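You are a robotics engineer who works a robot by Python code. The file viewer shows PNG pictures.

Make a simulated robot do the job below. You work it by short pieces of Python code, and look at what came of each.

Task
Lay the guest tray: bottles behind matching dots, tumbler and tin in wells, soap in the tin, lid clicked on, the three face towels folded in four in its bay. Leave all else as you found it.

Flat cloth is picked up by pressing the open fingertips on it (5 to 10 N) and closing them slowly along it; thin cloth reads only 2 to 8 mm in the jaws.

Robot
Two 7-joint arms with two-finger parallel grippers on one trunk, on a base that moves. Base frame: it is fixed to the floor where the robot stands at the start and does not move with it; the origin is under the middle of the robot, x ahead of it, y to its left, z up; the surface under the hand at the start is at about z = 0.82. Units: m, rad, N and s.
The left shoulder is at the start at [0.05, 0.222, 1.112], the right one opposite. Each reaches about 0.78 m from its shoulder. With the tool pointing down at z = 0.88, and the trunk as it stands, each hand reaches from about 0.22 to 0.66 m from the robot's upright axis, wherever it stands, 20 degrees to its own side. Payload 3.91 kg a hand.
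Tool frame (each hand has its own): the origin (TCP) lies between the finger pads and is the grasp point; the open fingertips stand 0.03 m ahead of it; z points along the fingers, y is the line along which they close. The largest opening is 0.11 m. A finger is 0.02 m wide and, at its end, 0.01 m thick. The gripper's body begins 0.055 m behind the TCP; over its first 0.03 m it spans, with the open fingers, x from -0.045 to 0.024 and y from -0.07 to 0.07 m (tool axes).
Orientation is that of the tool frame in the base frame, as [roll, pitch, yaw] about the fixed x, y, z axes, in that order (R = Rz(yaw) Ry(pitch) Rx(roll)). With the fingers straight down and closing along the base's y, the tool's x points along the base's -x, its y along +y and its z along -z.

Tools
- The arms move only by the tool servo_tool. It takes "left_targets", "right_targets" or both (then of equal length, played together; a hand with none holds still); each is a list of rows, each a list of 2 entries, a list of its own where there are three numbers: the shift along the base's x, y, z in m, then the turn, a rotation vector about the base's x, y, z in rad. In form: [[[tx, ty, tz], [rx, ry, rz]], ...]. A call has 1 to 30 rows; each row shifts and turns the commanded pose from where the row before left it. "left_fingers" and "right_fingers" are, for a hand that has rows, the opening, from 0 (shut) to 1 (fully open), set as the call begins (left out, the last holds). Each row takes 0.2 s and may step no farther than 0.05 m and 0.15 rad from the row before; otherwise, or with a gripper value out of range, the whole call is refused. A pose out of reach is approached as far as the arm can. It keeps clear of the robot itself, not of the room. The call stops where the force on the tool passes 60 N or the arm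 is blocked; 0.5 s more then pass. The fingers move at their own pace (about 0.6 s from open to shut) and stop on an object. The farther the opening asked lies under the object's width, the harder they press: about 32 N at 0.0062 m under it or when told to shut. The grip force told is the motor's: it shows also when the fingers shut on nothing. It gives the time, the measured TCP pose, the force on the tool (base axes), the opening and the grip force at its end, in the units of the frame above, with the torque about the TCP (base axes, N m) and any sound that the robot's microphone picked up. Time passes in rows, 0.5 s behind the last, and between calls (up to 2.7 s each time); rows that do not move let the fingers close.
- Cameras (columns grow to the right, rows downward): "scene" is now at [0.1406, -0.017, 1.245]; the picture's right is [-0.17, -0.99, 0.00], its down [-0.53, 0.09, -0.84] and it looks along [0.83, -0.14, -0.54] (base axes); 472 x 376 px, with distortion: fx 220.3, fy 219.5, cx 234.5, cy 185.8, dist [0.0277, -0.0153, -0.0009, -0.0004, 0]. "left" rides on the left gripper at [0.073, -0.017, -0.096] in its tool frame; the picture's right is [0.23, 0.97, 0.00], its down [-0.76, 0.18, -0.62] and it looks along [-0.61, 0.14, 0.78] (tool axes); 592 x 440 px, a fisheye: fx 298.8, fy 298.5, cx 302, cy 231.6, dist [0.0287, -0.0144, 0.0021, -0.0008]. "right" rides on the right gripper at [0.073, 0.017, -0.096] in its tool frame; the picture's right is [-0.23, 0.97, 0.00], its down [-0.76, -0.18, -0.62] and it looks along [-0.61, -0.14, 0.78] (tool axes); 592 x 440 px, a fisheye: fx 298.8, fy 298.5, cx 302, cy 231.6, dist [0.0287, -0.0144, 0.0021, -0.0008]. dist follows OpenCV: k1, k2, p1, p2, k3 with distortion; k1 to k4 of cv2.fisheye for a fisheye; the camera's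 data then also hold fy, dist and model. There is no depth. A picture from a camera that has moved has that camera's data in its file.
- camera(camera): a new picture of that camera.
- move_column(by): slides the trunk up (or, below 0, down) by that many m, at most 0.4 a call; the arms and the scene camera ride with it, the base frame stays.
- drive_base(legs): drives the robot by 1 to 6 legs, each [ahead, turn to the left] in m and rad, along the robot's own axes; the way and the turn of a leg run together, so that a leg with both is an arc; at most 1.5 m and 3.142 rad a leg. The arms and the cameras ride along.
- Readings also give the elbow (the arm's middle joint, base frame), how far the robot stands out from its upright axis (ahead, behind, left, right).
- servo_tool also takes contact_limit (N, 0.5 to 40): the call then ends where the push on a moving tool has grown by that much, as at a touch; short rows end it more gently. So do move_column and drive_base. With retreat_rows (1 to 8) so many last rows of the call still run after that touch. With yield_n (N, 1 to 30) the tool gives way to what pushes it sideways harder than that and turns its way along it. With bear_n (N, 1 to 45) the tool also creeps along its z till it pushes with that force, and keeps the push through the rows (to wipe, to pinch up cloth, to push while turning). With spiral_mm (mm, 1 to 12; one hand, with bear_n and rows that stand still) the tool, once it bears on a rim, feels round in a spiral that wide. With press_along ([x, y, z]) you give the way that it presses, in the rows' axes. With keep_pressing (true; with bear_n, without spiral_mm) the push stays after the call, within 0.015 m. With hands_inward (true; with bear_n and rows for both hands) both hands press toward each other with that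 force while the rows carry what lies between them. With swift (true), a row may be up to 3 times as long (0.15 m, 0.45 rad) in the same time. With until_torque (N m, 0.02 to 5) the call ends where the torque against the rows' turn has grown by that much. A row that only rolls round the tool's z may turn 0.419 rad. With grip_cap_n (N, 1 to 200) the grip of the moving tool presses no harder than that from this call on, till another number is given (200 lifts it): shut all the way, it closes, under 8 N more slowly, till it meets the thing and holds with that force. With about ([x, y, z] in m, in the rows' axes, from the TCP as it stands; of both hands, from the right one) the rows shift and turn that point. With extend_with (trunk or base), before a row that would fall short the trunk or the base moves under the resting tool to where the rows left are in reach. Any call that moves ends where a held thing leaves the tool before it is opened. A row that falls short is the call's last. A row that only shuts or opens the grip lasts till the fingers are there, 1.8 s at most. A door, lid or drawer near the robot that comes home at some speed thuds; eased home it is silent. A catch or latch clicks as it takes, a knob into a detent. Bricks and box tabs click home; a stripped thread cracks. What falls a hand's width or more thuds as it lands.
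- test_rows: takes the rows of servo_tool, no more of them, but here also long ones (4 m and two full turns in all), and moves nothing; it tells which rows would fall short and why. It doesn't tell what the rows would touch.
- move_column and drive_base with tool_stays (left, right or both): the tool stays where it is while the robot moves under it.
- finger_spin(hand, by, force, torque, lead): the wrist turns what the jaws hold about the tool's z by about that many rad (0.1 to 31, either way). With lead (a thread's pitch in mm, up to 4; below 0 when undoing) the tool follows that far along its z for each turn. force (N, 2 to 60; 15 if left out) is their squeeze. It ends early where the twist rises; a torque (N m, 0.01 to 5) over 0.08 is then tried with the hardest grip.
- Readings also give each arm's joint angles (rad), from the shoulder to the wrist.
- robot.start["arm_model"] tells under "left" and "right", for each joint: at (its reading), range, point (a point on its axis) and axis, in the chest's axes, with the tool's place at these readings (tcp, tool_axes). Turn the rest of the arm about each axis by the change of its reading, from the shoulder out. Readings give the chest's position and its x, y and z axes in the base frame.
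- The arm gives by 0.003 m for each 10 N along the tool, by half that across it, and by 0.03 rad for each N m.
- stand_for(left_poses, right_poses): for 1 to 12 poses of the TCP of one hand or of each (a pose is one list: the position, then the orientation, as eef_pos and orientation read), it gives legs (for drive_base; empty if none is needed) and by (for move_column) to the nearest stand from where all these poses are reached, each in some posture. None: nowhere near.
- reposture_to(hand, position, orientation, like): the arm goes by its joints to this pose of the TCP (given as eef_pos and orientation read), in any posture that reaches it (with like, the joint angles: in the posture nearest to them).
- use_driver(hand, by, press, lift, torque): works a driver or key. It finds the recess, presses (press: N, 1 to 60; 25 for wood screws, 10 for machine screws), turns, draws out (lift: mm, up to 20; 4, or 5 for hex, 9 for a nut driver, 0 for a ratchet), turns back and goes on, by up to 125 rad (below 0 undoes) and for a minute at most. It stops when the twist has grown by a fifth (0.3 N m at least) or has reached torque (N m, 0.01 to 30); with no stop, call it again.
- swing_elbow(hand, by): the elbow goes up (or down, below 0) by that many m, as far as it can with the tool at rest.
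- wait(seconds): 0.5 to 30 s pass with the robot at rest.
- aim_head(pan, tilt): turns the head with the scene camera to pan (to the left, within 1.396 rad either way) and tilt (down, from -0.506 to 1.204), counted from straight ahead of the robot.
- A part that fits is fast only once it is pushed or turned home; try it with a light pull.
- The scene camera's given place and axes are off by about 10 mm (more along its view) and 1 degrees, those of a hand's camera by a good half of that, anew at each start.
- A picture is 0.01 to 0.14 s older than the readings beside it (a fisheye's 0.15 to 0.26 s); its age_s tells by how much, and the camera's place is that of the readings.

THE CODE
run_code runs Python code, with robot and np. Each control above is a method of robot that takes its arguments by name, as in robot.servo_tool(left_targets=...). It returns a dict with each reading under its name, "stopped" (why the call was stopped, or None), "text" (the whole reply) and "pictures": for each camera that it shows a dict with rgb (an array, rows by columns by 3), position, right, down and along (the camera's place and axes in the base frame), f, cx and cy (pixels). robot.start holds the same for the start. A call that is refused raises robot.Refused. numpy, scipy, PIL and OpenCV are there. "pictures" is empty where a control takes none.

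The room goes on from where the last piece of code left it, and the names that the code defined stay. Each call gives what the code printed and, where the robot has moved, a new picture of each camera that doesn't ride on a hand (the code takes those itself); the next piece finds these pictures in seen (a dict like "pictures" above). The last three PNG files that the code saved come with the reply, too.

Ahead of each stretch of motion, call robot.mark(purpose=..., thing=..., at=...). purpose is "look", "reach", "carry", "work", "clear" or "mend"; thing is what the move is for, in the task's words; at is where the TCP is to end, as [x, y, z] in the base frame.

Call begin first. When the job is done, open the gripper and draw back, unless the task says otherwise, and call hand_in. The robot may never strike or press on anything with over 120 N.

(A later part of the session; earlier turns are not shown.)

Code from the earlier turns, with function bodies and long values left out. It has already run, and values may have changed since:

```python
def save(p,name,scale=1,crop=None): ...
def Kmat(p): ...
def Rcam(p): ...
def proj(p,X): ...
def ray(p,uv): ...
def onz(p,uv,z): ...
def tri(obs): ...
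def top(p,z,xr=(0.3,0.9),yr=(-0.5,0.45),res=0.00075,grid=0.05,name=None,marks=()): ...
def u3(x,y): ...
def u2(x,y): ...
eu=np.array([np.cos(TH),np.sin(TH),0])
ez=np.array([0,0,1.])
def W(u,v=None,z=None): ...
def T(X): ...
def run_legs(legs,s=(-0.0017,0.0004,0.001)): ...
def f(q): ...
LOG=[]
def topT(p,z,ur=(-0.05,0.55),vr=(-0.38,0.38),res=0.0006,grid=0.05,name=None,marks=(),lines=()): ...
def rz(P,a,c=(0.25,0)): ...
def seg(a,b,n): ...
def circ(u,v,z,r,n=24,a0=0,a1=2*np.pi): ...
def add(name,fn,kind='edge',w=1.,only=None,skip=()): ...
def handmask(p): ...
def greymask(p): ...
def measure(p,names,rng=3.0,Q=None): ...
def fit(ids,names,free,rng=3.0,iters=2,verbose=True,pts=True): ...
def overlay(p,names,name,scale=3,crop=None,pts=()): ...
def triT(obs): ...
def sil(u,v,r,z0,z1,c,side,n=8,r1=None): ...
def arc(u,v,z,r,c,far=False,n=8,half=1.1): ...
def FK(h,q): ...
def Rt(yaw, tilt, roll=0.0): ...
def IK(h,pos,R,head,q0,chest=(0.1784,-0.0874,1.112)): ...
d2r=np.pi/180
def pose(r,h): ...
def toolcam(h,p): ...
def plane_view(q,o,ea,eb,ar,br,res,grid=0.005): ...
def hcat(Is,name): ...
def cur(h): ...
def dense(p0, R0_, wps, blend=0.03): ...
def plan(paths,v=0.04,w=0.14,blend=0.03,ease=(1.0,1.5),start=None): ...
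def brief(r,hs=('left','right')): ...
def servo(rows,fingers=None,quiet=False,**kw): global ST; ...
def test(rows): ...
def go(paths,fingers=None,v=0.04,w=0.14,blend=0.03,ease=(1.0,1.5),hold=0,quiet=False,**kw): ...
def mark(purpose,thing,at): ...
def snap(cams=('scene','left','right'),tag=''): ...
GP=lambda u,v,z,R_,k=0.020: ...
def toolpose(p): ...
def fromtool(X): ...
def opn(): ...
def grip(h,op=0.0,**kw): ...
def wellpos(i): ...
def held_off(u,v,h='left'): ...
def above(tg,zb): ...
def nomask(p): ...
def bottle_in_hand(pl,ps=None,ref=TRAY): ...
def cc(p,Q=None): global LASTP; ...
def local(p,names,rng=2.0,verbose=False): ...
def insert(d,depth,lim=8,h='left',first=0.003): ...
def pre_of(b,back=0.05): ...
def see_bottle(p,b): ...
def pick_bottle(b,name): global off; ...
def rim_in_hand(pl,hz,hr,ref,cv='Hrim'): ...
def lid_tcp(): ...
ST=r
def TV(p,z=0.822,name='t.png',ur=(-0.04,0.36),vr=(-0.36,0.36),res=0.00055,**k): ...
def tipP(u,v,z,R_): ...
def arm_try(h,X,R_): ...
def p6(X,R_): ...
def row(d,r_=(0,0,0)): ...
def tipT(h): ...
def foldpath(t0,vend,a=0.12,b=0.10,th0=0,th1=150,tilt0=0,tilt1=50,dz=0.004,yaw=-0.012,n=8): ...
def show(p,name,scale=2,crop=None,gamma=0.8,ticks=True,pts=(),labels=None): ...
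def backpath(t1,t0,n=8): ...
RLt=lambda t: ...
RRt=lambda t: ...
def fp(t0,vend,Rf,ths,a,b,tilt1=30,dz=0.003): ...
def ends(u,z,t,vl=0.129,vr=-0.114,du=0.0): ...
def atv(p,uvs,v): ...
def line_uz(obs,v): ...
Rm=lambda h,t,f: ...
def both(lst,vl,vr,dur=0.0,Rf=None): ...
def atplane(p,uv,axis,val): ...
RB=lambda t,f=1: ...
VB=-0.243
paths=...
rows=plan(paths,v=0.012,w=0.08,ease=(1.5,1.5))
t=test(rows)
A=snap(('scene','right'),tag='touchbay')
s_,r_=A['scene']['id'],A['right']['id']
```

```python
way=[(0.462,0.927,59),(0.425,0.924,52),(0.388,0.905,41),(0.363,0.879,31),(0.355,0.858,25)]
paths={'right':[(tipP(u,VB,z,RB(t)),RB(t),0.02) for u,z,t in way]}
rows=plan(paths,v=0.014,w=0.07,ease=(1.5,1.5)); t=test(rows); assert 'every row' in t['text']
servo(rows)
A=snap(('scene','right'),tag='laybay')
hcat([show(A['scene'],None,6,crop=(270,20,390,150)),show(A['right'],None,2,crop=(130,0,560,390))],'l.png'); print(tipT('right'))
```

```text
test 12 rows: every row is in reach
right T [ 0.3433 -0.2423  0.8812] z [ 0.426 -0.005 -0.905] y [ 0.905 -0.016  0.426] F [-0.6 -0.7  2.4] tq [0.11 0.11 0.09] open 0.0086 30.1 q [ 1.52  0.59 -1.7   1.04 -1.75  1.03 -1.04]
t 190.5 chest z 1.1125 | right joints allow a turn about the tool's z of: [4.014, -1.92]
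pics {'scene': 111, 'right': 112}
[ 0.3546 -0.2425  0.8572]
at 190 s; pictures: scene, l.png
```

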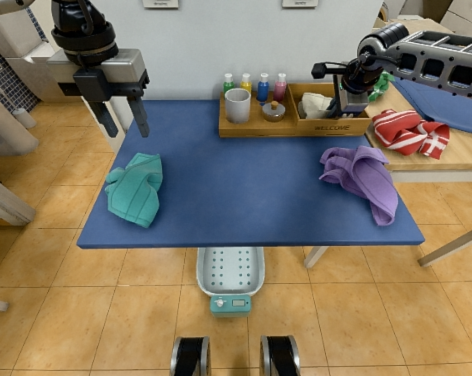

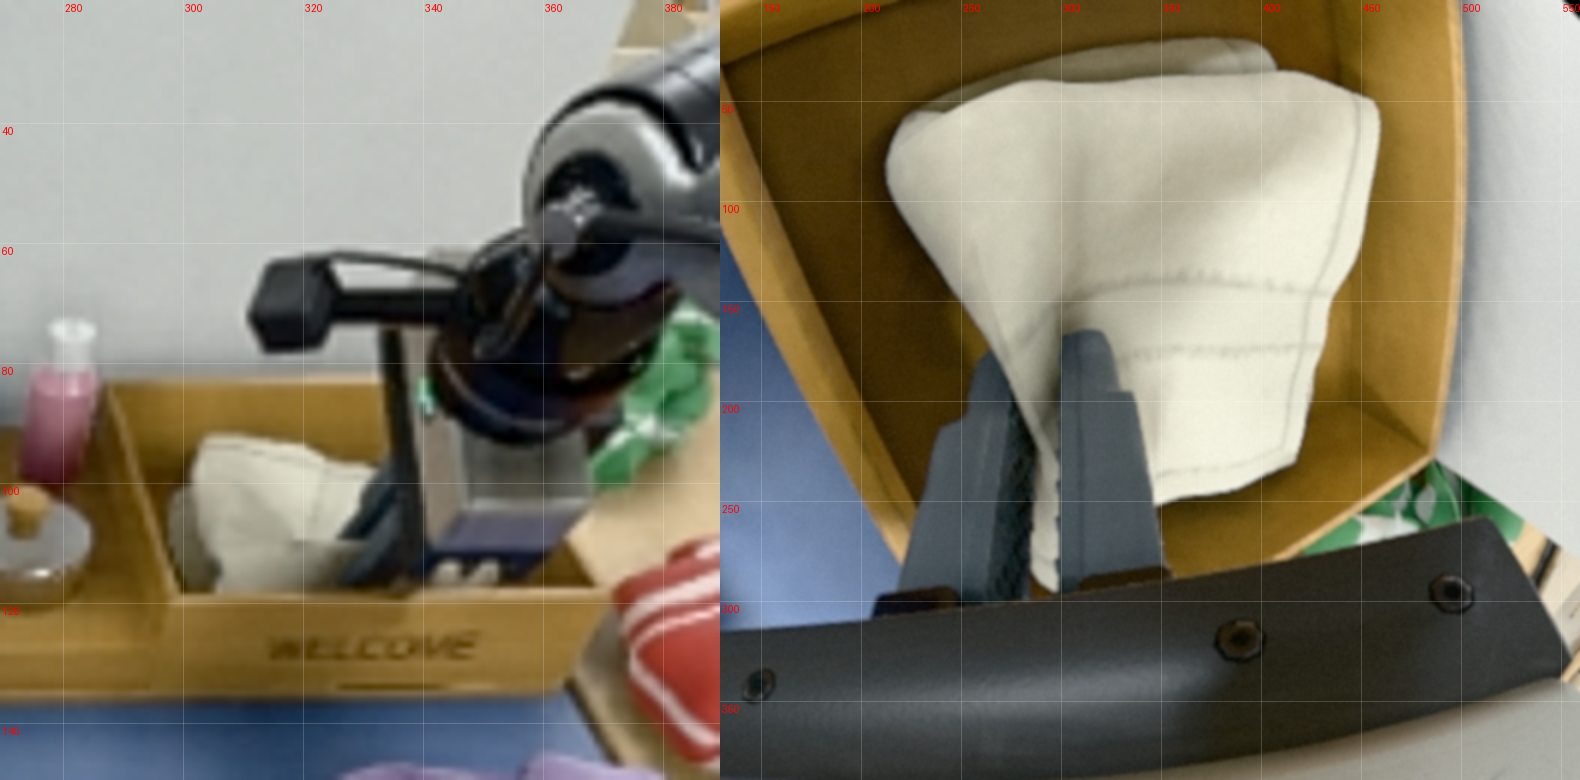

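```python
go({'right':[(tipP(0.368,VB,0.853,RB(34)),RB(34))]},v=0.008,w=0.06,quiet=True)
p0,R_=cur('right')
mark('clear','cream face towel',p0-0.08*R_[:,2])
grip('right',0.024,quiet=True)
go({'right':[(p0-0.045*R_[:,2],R_,0.02),(tipP(0.30,-0.235,0.97,RB(25)),RB(25))]},v=0.025,ease=(2,2))
A=snap(('scene','right'),tag='bay1')
hcat([show(A['scene'],None,6,crop=(270,20,390,150)),show(A['right'],None,2,crop=(130,0,560,390))],'l.png')
```

```text
right T [ 0.289  -0.2352  0.9939] z [ 0.421 -0.003 -0.907] y [ 0.907 -0.012  0.421] F [-0.6 -1.2  0.6] tq [ 0.26  0.11 -0.01] open 0.0234 0.2 q [ 1.75  0.76 -1.68  1.4  -1.71  1.26 -0.9 ]
t 194.3 chest z 1.1128 | right joints allow a turn about the tool's z of: [3.84, -2.094]
pics {'scene': 113, 'right': 114}
at 194 s; pictures: scene, l.png
```

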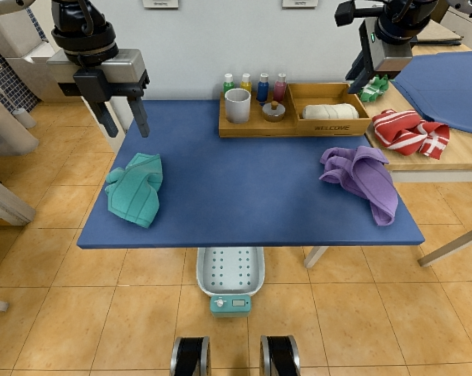

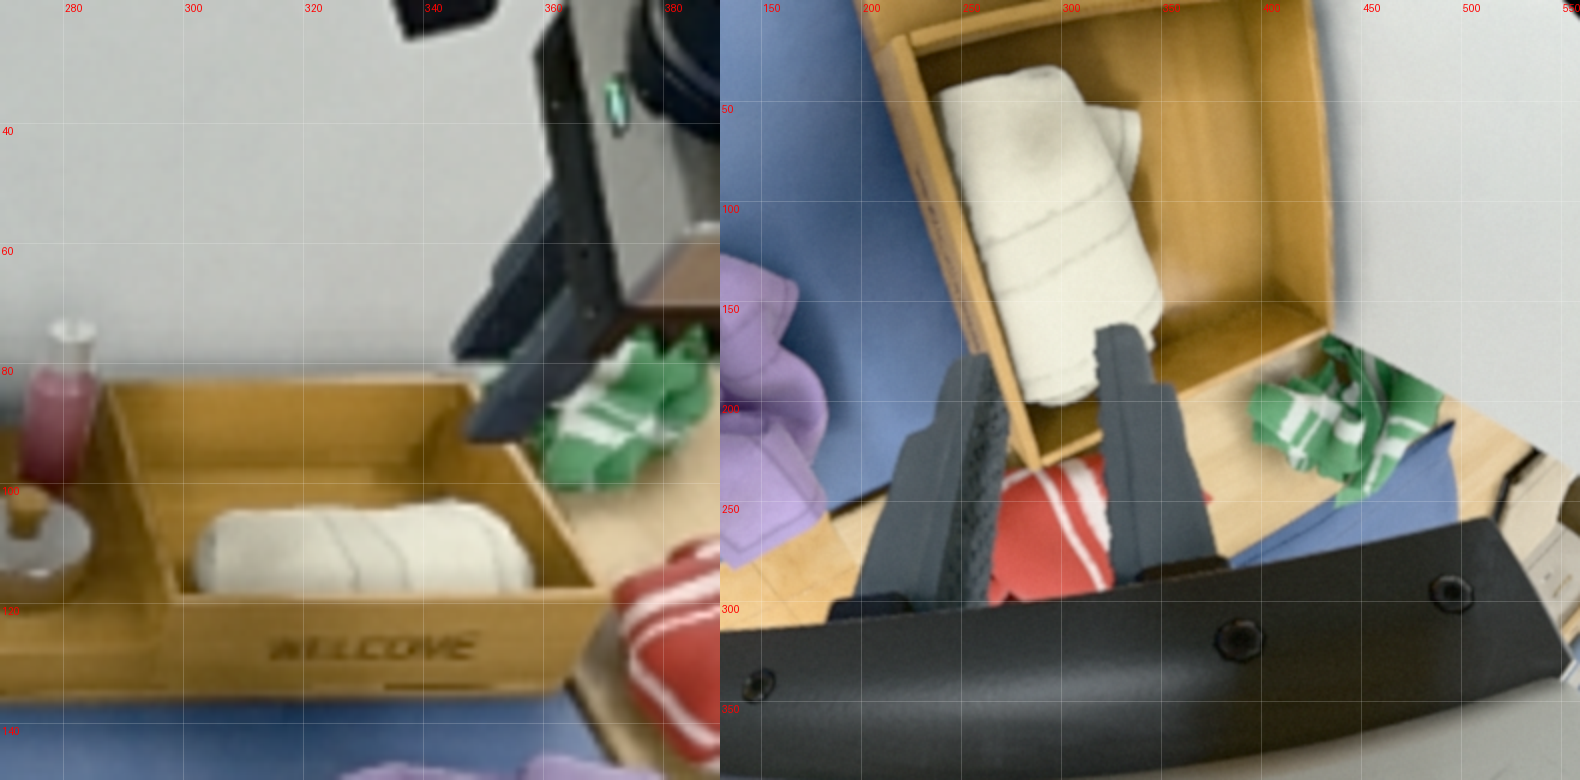

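```python
show(A['right'],'r.png',5,crop=(205,15,385,235),gamma=1.3)
TV(A['right'],0.85,'t.png',ur=(0.28,0.51),vr=(-0.36,-0.12),res=0.0003,grid=0.02)
show(A['scene'],'s.png',14,crop=(290,90,375,130),gamma=1.3)
```

```text
at 194 s; pictures: r.png, t.png, s.png
```

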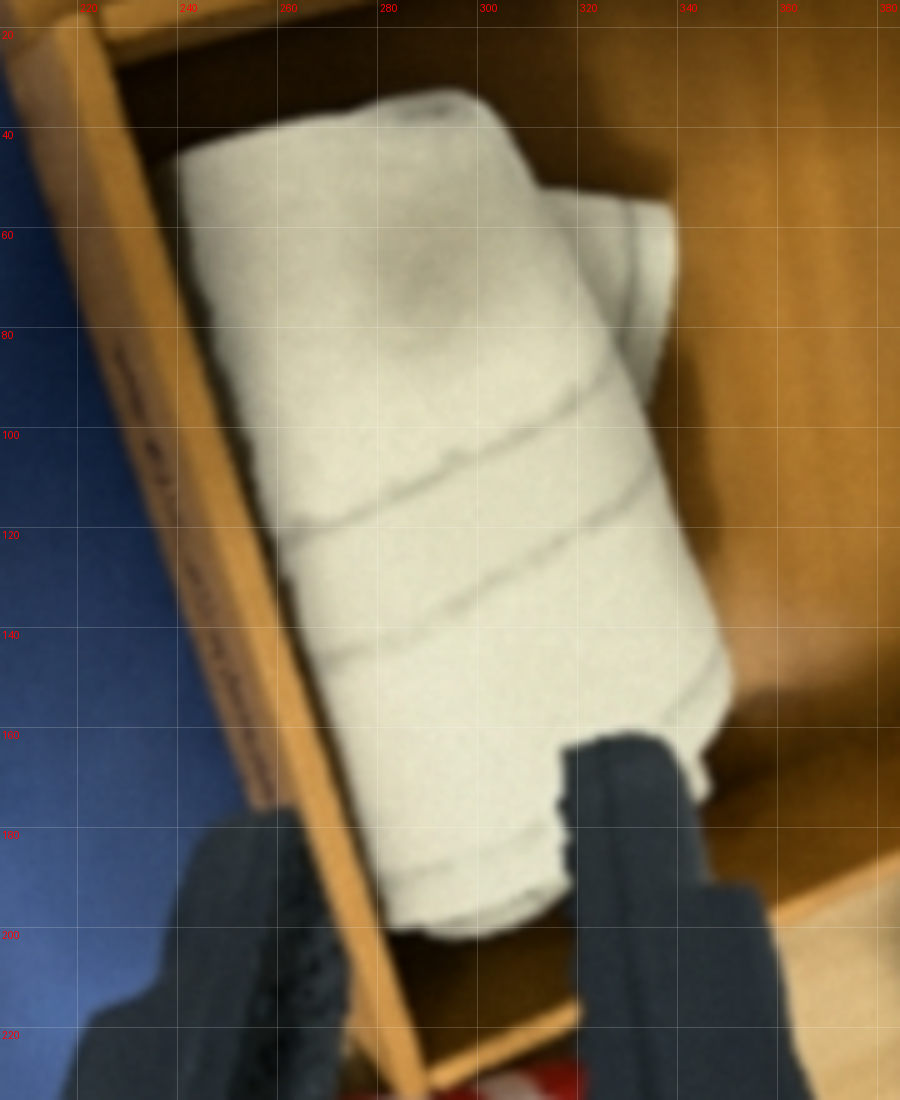

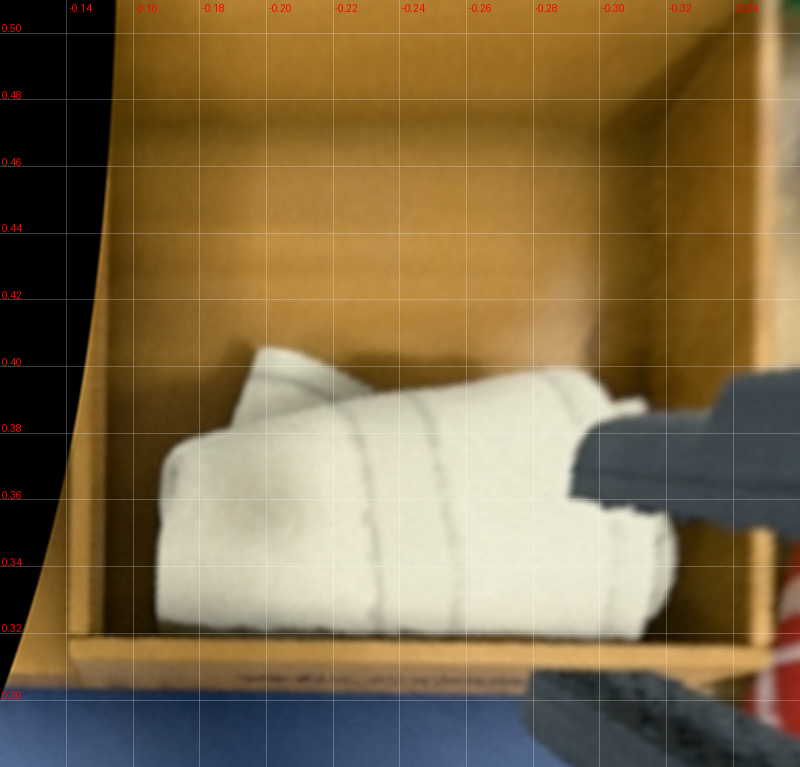

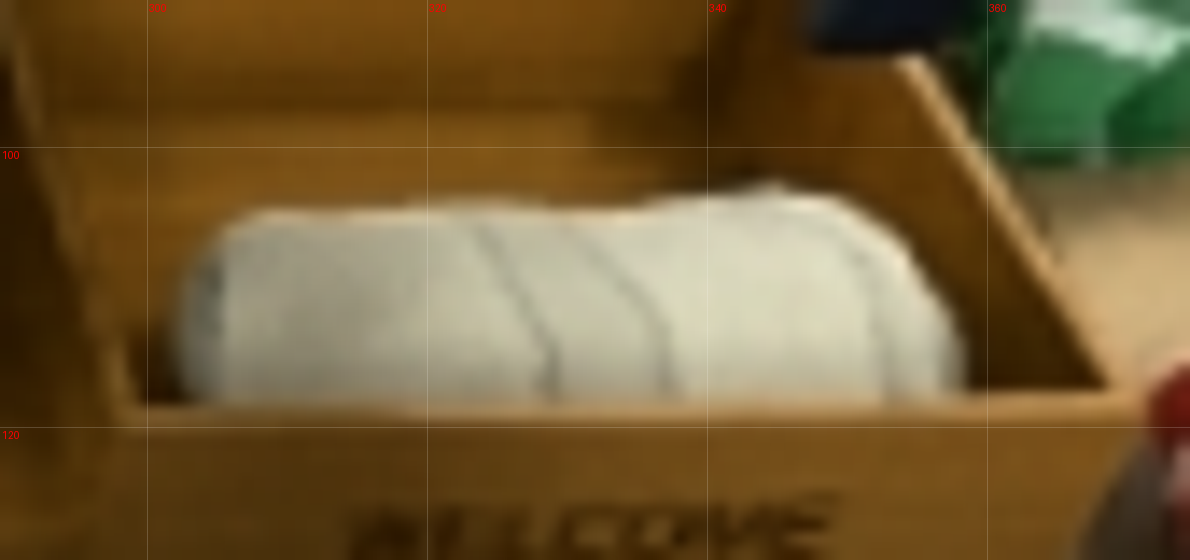

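```python
def curve3d(ka,ca,kb,cb,n=60):
    ca=np.array(ca,float); cb=np.array(cb,float); s=np.linspace(0,len(cb)-1,n); cbi=np.c_[np.interp(s,range(len(cb)),cb[:,0]),np.interp(s,range(len(cb)),cb[:,1])]
    pa,pb=cc(LOG[ka]),cc(LOG[kb]); out=[]
    for a in ca:
        best=min((tri([(pa,a),(pb,b)]) for b in cbi),key=lambda x:np.abs(x[1][0]).sum()+np.abs(x[1][1]).sum()*0.5)
        out.append(np.r_[T(best[0]),np.abs(best[1][1]).sum()])
    return np.array(out)
print(curve3d(113,[(322.5,105),(325,108.5),(327,112),(328.8,115),(328.7,117.5)],114,[(327,88),(319,93.5),(300,104),(280,115),(264,121),(260,123)]))
print(curve3d(113,[(329.5,105.5),(333,109),(336.5,113),(337.3,117)],114,[(335,110),(326,117),(300,132),(282,143),(269,147)]))
print(curve3d(113,[(345,105),(350,107.5),(352,112),(353,117)],114,[(349,144),(340,155),(316,180),(295,187),(282,192)]))
```

```text
[[ 0.3617 -0.2176  0.8838  0.2   ]
 [ 0.348  -0.2209  0.882   0.    ]
 [ 0.3357 -0.2236  0.8796  0.1   ]
 [ 0.3224 -0.2244  0.8796  0.    ]
 [ 0.322  -0.2265  0.8724  0.    ]]
[[ 0.3666 -0.2391  0.8788  0.1   ]
 [ 0.3457 -0.2415  0.8816  0.1   ]
 [ 0.3267 -0.2447  0.8821  0.1   ]
 [ 0.3193 -0.2469  0.8753  0.    ]]
[[ 0.3635 -0.2786  0.8812  0.4   ]
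 [ 0.3461 -0.2846  0.8846  0.4   ]
 [ 0.3293 -0.2852  0.8824  0.    ]
 [ 0.3254 -0.2917  0.8701  0.    ]]
at 194 s; pictures: none, as the robot has not moved
```

```python
RG=lambda t,roll: Rt(-0.012,t*d2r,roll*d2r)
paths={'right':[(tipP(0.32,-0.27,0.965,RG(22,-30)),RG(22,-30)),(tipP(0.345,-0.31,0.955,RG(20,30)),RG(20,30)),(tipP(0.375,-0.345,0.93,RG(22,90)),RG(22,90))]}
rows=plan(paths,v=0.025,w=0.147); t=test(rows); assert 'every row' in t['text']
mark('mend','cream face towel',paths['right'][-1][0])
servo(rows,{'right':0.06})
A=snap(('scene','right'),tag='side')
show(A['right'],'r.png',3,crop=(100,40,500,330),gamma=1.2)
```

```text
test 23 rows: every row is in reach
right T [ 0.3657 -0.3456  0.9542] z [ 0.376 -0.001 -0.927] y [-0.927  0.008 -0.376] F [-0.  -1.9  0.7] tq [0.33 0.4  0.01] open 0.0595 0.1 q [ 1.6   0.53 -1.56  0.55 -1.59  1.22  1.59]
t 199.5 chest z 1.1131 | right joints allow a turn about the tool's z of: [1.396, -4.538]
pics {'scene': 115, 'right': 116}
at 199 s; pictures: scene, r.png
```

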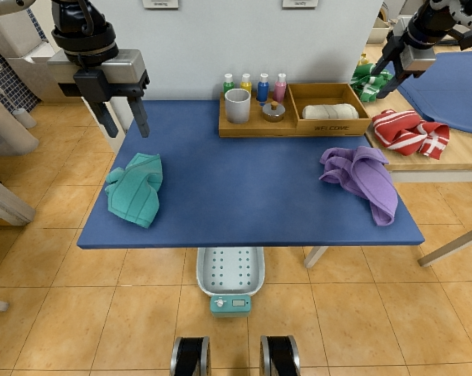

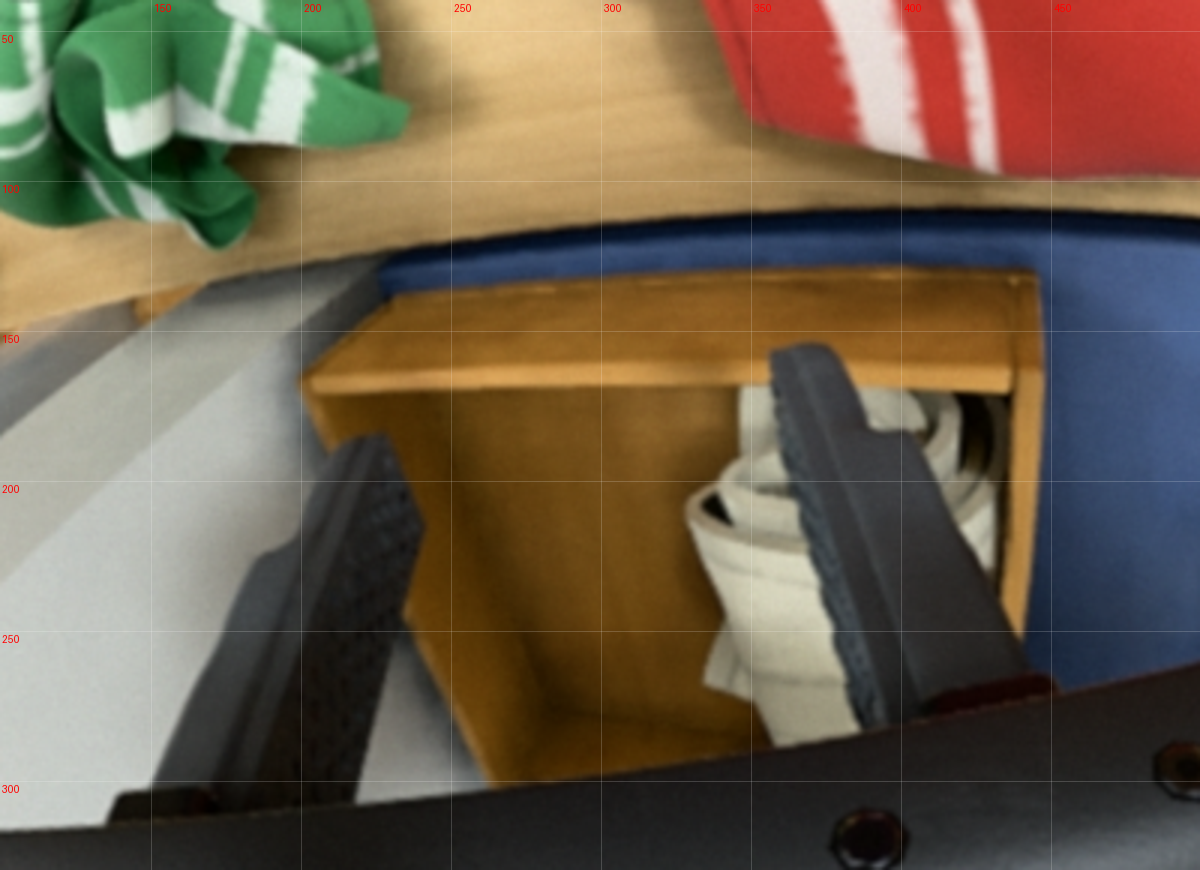

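```python
q=cc(A['right'])
I=plane_view(q,W(0,-0.305,0),eu,-ez,(0.30,0.42),(-0.90,-0.82),0.00015,0.01); I.save('r.png')
print(triT([(116,(328,207)),(114,(345,143))]))
```

```text
(array([ 0.3956, -0.2795,  0.8533]), [[3.0, -0.8], [2.6, -0.5]])
at 199 s; pictures: r.png
```

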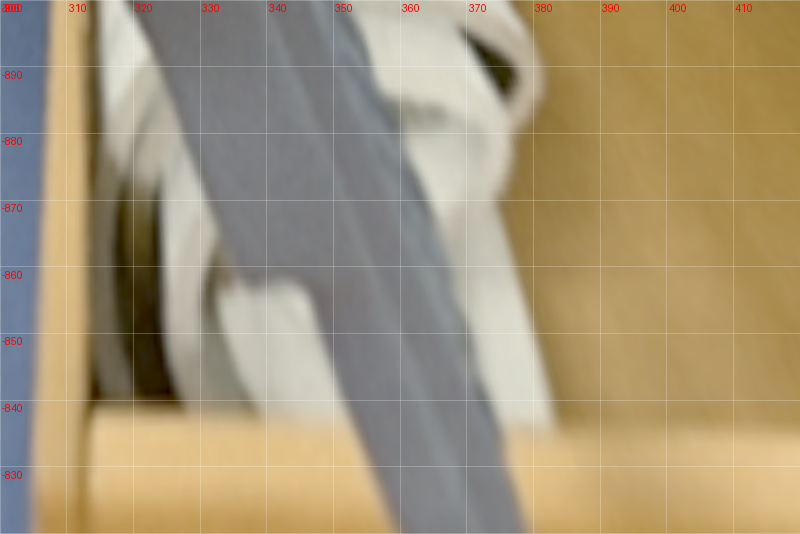

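```python
hcat([show(LOG[91],None,4,crop=(280,120,490,300)),show(LOG[90],None,4,crop=(200,130,440,320))],'r.png')
hcat([topT(cc(LOG[91]),z,ur=(-0.9,-0.05),vr=(-0.8,0.1),res=0.0015,grid=0.1) for z in (0.0,0.27)],'t.png')
print(T(np.array(ST['chest position'])))
```

```text
[-0.3065  0.0311  1.1131]
at 199 s; pictures: r.png, t.png
```

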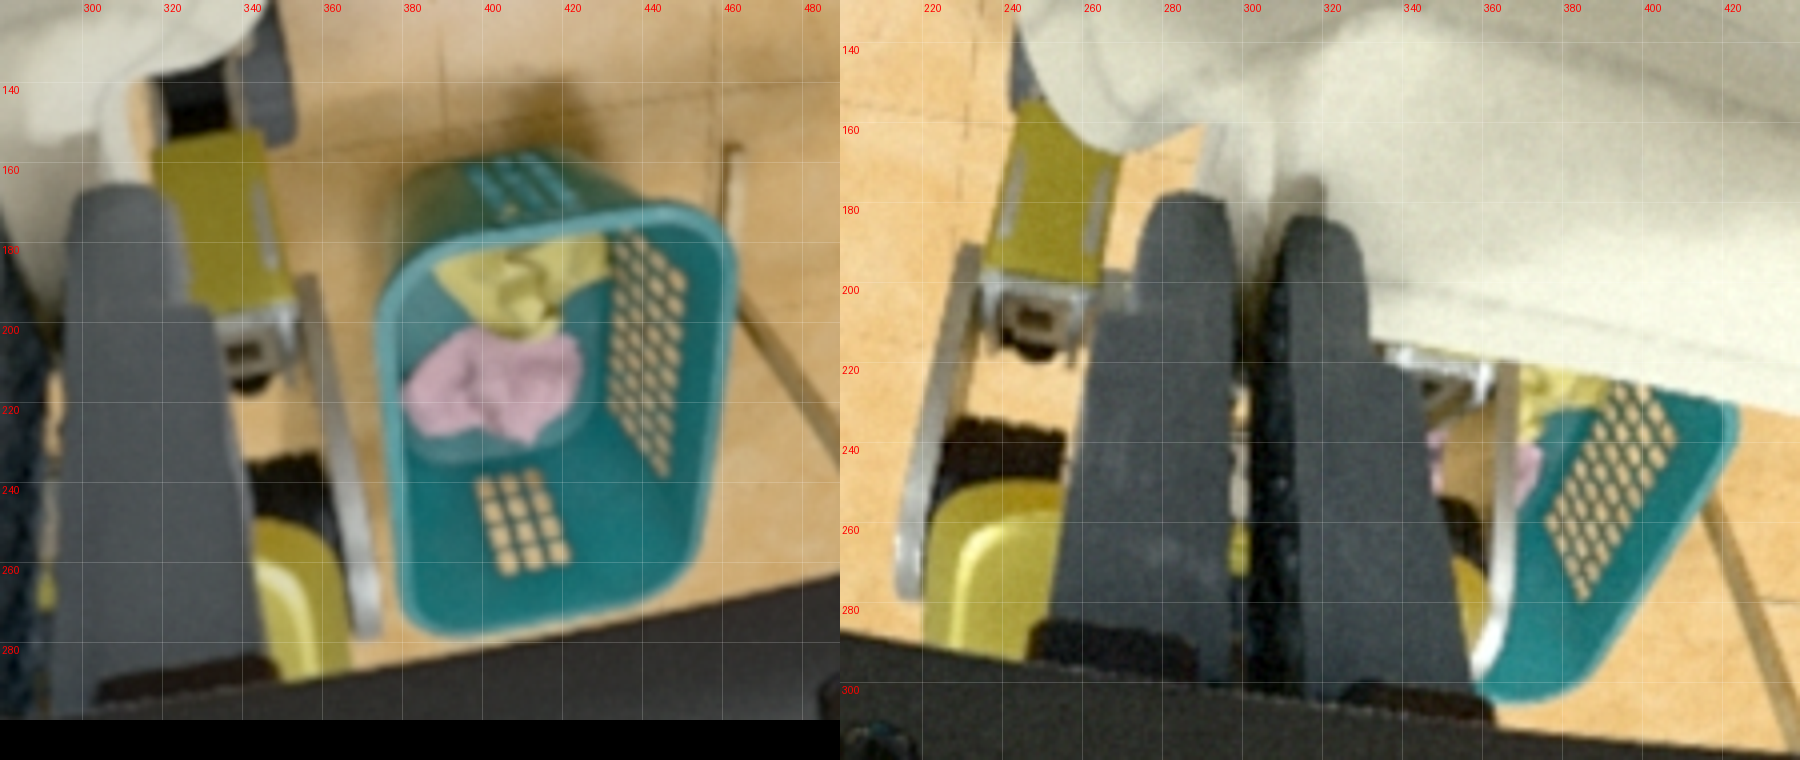

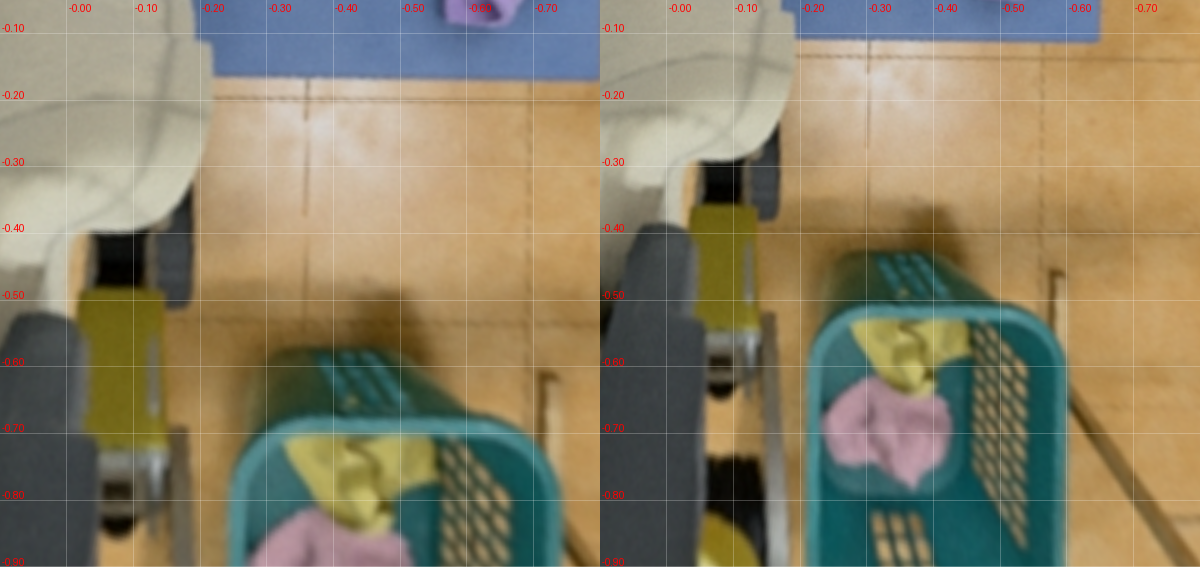

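```python
mark('mend','cream face towel',tipP(0.372,-0.243,0.852,RG(0,90)))
r=robot.drive_base(legs=[[0.0,0.55]],tool_stays='right'); ST=r; print(r['robot x, y, heading'],r['stopped'])
r=robot.aim_head(pan=-0.62,tilt=0.9); ST=r; brief(r)
paths={'right':[(tipP(0.374,-0.26,0.925,RG(3,90)),RG(3,90),0.02),(tipP(0.374,-0.243,0.895,RG(-3,90)),RG(-3,90))]}
rows=plan(paths,v=0.02,w=0.1); t=test(rows); assert 'every row' in t['text']
servo(rows)
A=snap(('scene','right'),tag='side2')
show(A['right'],'r.png',3,crop=(100,20,500,310),gamma=1.2); show(A['scene'],'s.png',3)
```

```text
[0.1771, -0.0863, 0.682] None
left T [0.004 0.424 0.985] z [-0.01  -0.001 -1.   ] y [ 0.504 -0.864 -0.005] F [ 0.3 -0.  -1.7] tq [-0.18  0.14  0.09] open 0.0458 0.1 q [ 1.8   0.73 -1.69  1.67 -1.39  1.6   0.94]
right T [ 0.358  -0.3569  0.9551] z [ 0.38  -0.008 -0.925] y [-0.925  0.019 -0.38 ] F [-1.5 -0.4 -0.8] tq [ 0.02  0.13 -0.05] open 0.0595 0.3 q [ 1.64  1.62 -1.57  1.3  -1.68  1.25  1.8 ]
t 206.1 chest z 1.1127 | 
test 8 rows: every row is in reach
right T [ 0.3748 -0.2427  0.9207] z [-0.051 -0.001 -0.999] y [-0.999  0.013  0.051] F [ 0.8 -1.2  1.4] tq [ 0.13  0.32 -0.09] open 0.0595 0.0 q [ 1.56  1.14 -1.57  0.88 -1.56  1.62  1.83]
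t 208.1 chest z 1.1127 | right joints allow a turn about the tool's z of: [1.047, -4.712]
pics {'scene': 117, 'right': 118}
at 208 s; pictures: scene, r.png, s.png
```

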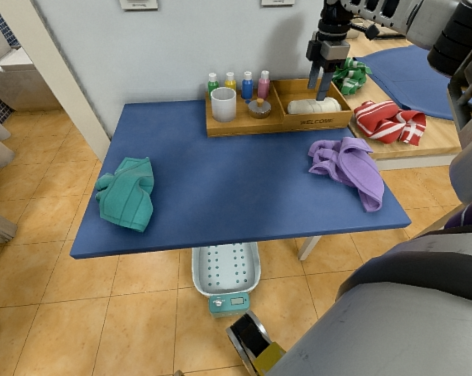

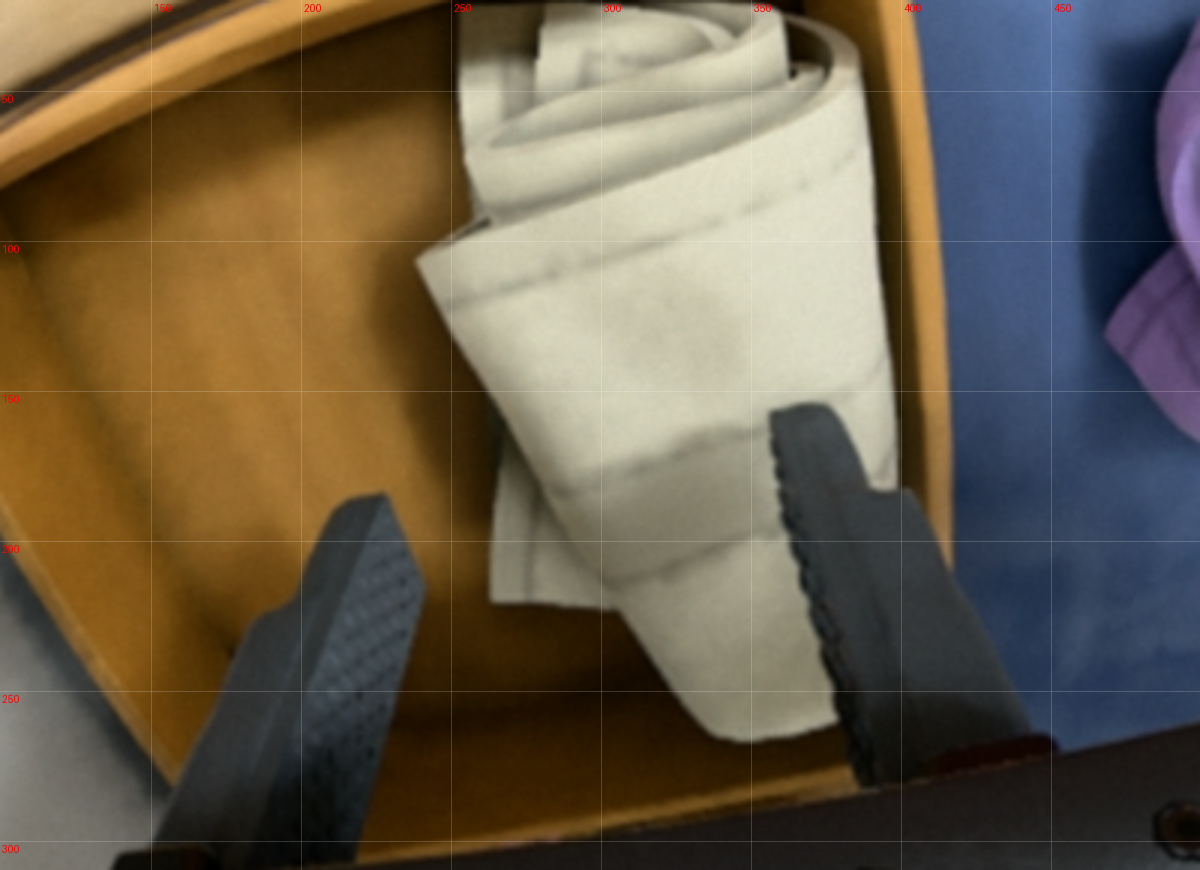

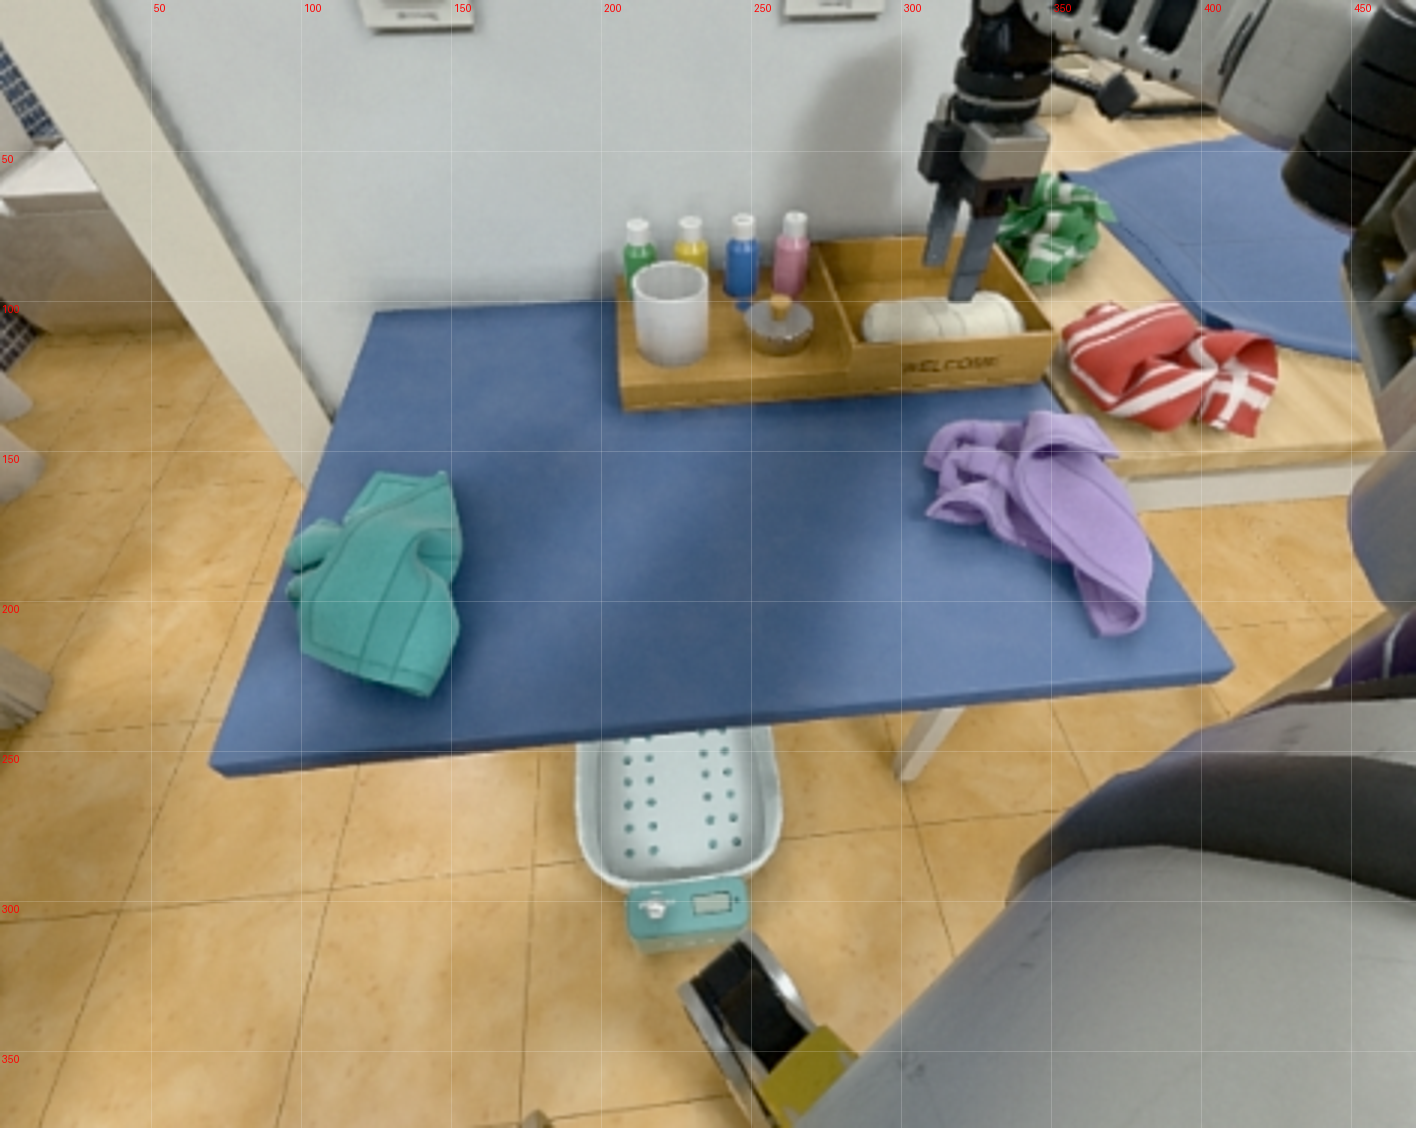

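```python
import inspect
A=snap(['scene','right','left'],'ctx3')
print(len(LOG))
```

```text
pics {'scene': 119, 'right': 120, 'left': 121}
122
at 208 s; pictures: none, as the robot has not moved
```

```python
show(A['right'],'a.png',2); show(A['scene'],'b.png',2.5); show(A['left'],'c.png',2); brief(ST)
```

```text
left T [0.004 0.424 0.985] z [-0.01  -0.001 -1.   ] y [ 0.504 -0.864 -0.005] F [ 0.4 -0.3 -2. ] tq [-0.11  0.03  0.14] open 0.0458 0.1 q [ 1.8   0.73 -1.69  1.67 -1.39  1.6   0.94]
right T [ 0.3748 -0.2427  0.9207] z [-0.051 -0.001 -0.999] y [-0.999  0.013  0.051] F [ 0.8 -1.2  1.4] tq [ 0.13  0.32 -0.09] open 0.0595 0.0 q [ 1.56  1.14 -1.57  0.88 -1.56  1.62  1.83]
t 208.1 chest z 1.1127 | right joints allow a turn about the tool's z of: [1.047, -4.712]
at 208 s; pictures: a.png, b.png, c.png
```

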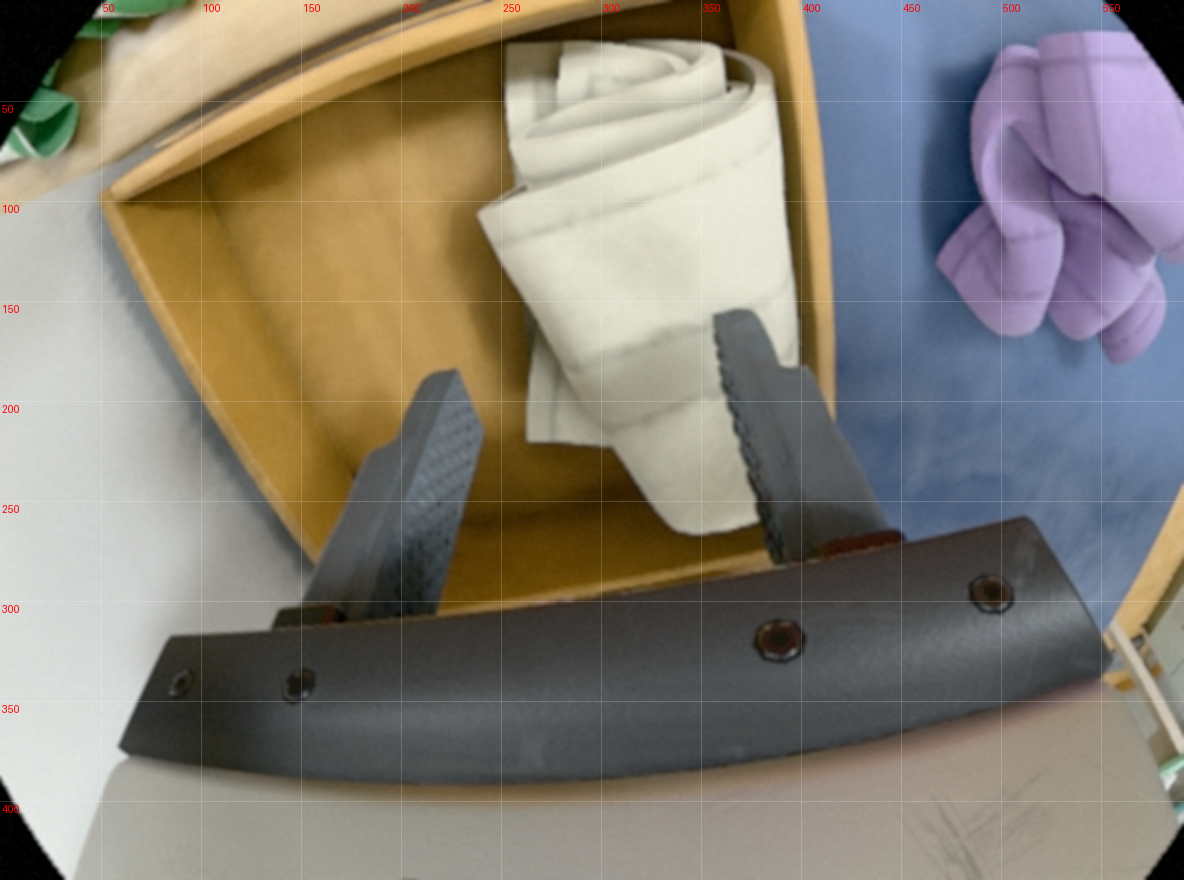

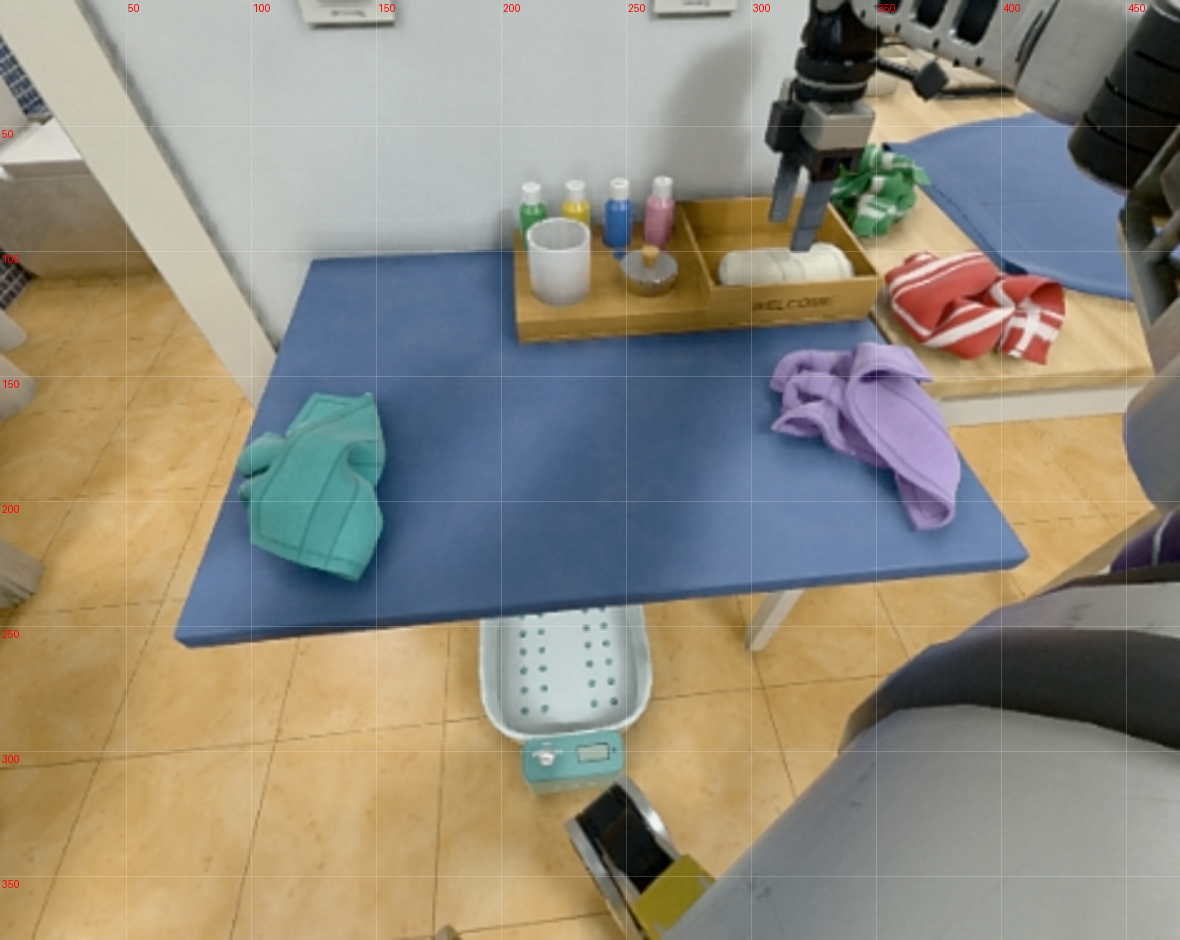

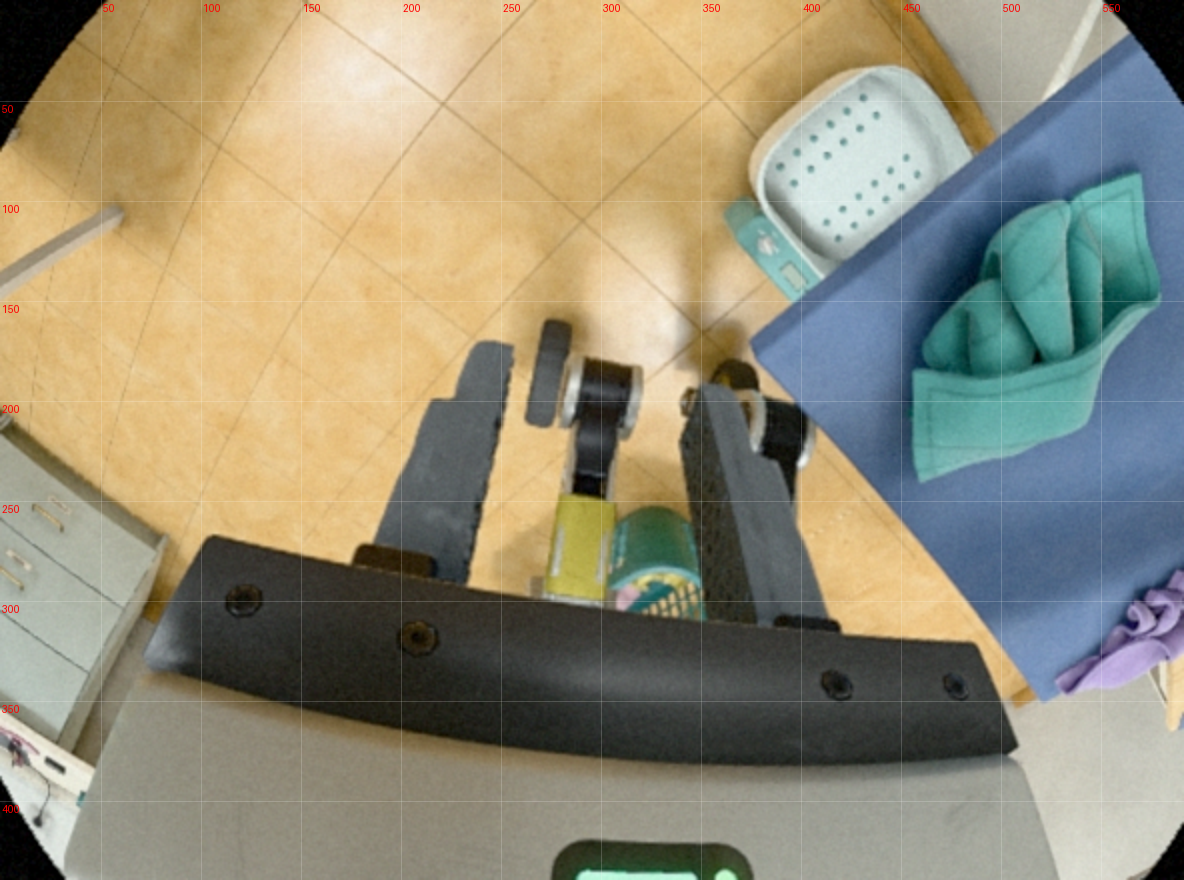

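```python
show(A['right'],'a.png',5,crop=(220,0,420,280),gamma=1.6)
TV(A['right'],0.865,'b.png',ur=(0.29,0.51),vr=(-0.36,-0.13),res=0.00025)
print([ (i,p['cam'],p['tag']) for i,p in enumerate(LOG) if i>=100])
```

```text
[(100, 'right', 'half'), (101, 'scene', 'mid'), (102, 'left', 'mid'), (103, 'right', 'mid'), (104, 'scene', 'hang4'), (105, 'left', 'hang4'), (106, 'right', 'hang4'), (107, 'scene', 'overbay'), (108, 'right', 'overbay'), (109, 'scene', 'touchbay'), (110, 'right', 'touchbay'), (111, 'scene', 'laybay'), (112, 'right', 'laybay'), (113, 'scene', 'bay1'), (114, 'right', 'bay1'), (115, 'scene', 'side'), (116, 'right', 'side'), (117, 'scene', 'side2'), (118, 'right', 'side2'), (119, 'scene', 'ctx3'), (120, 'right', 'ctx3'), (121, 'left', 'ctx3')]
at 208 s; pictures: a.png, b.png
```

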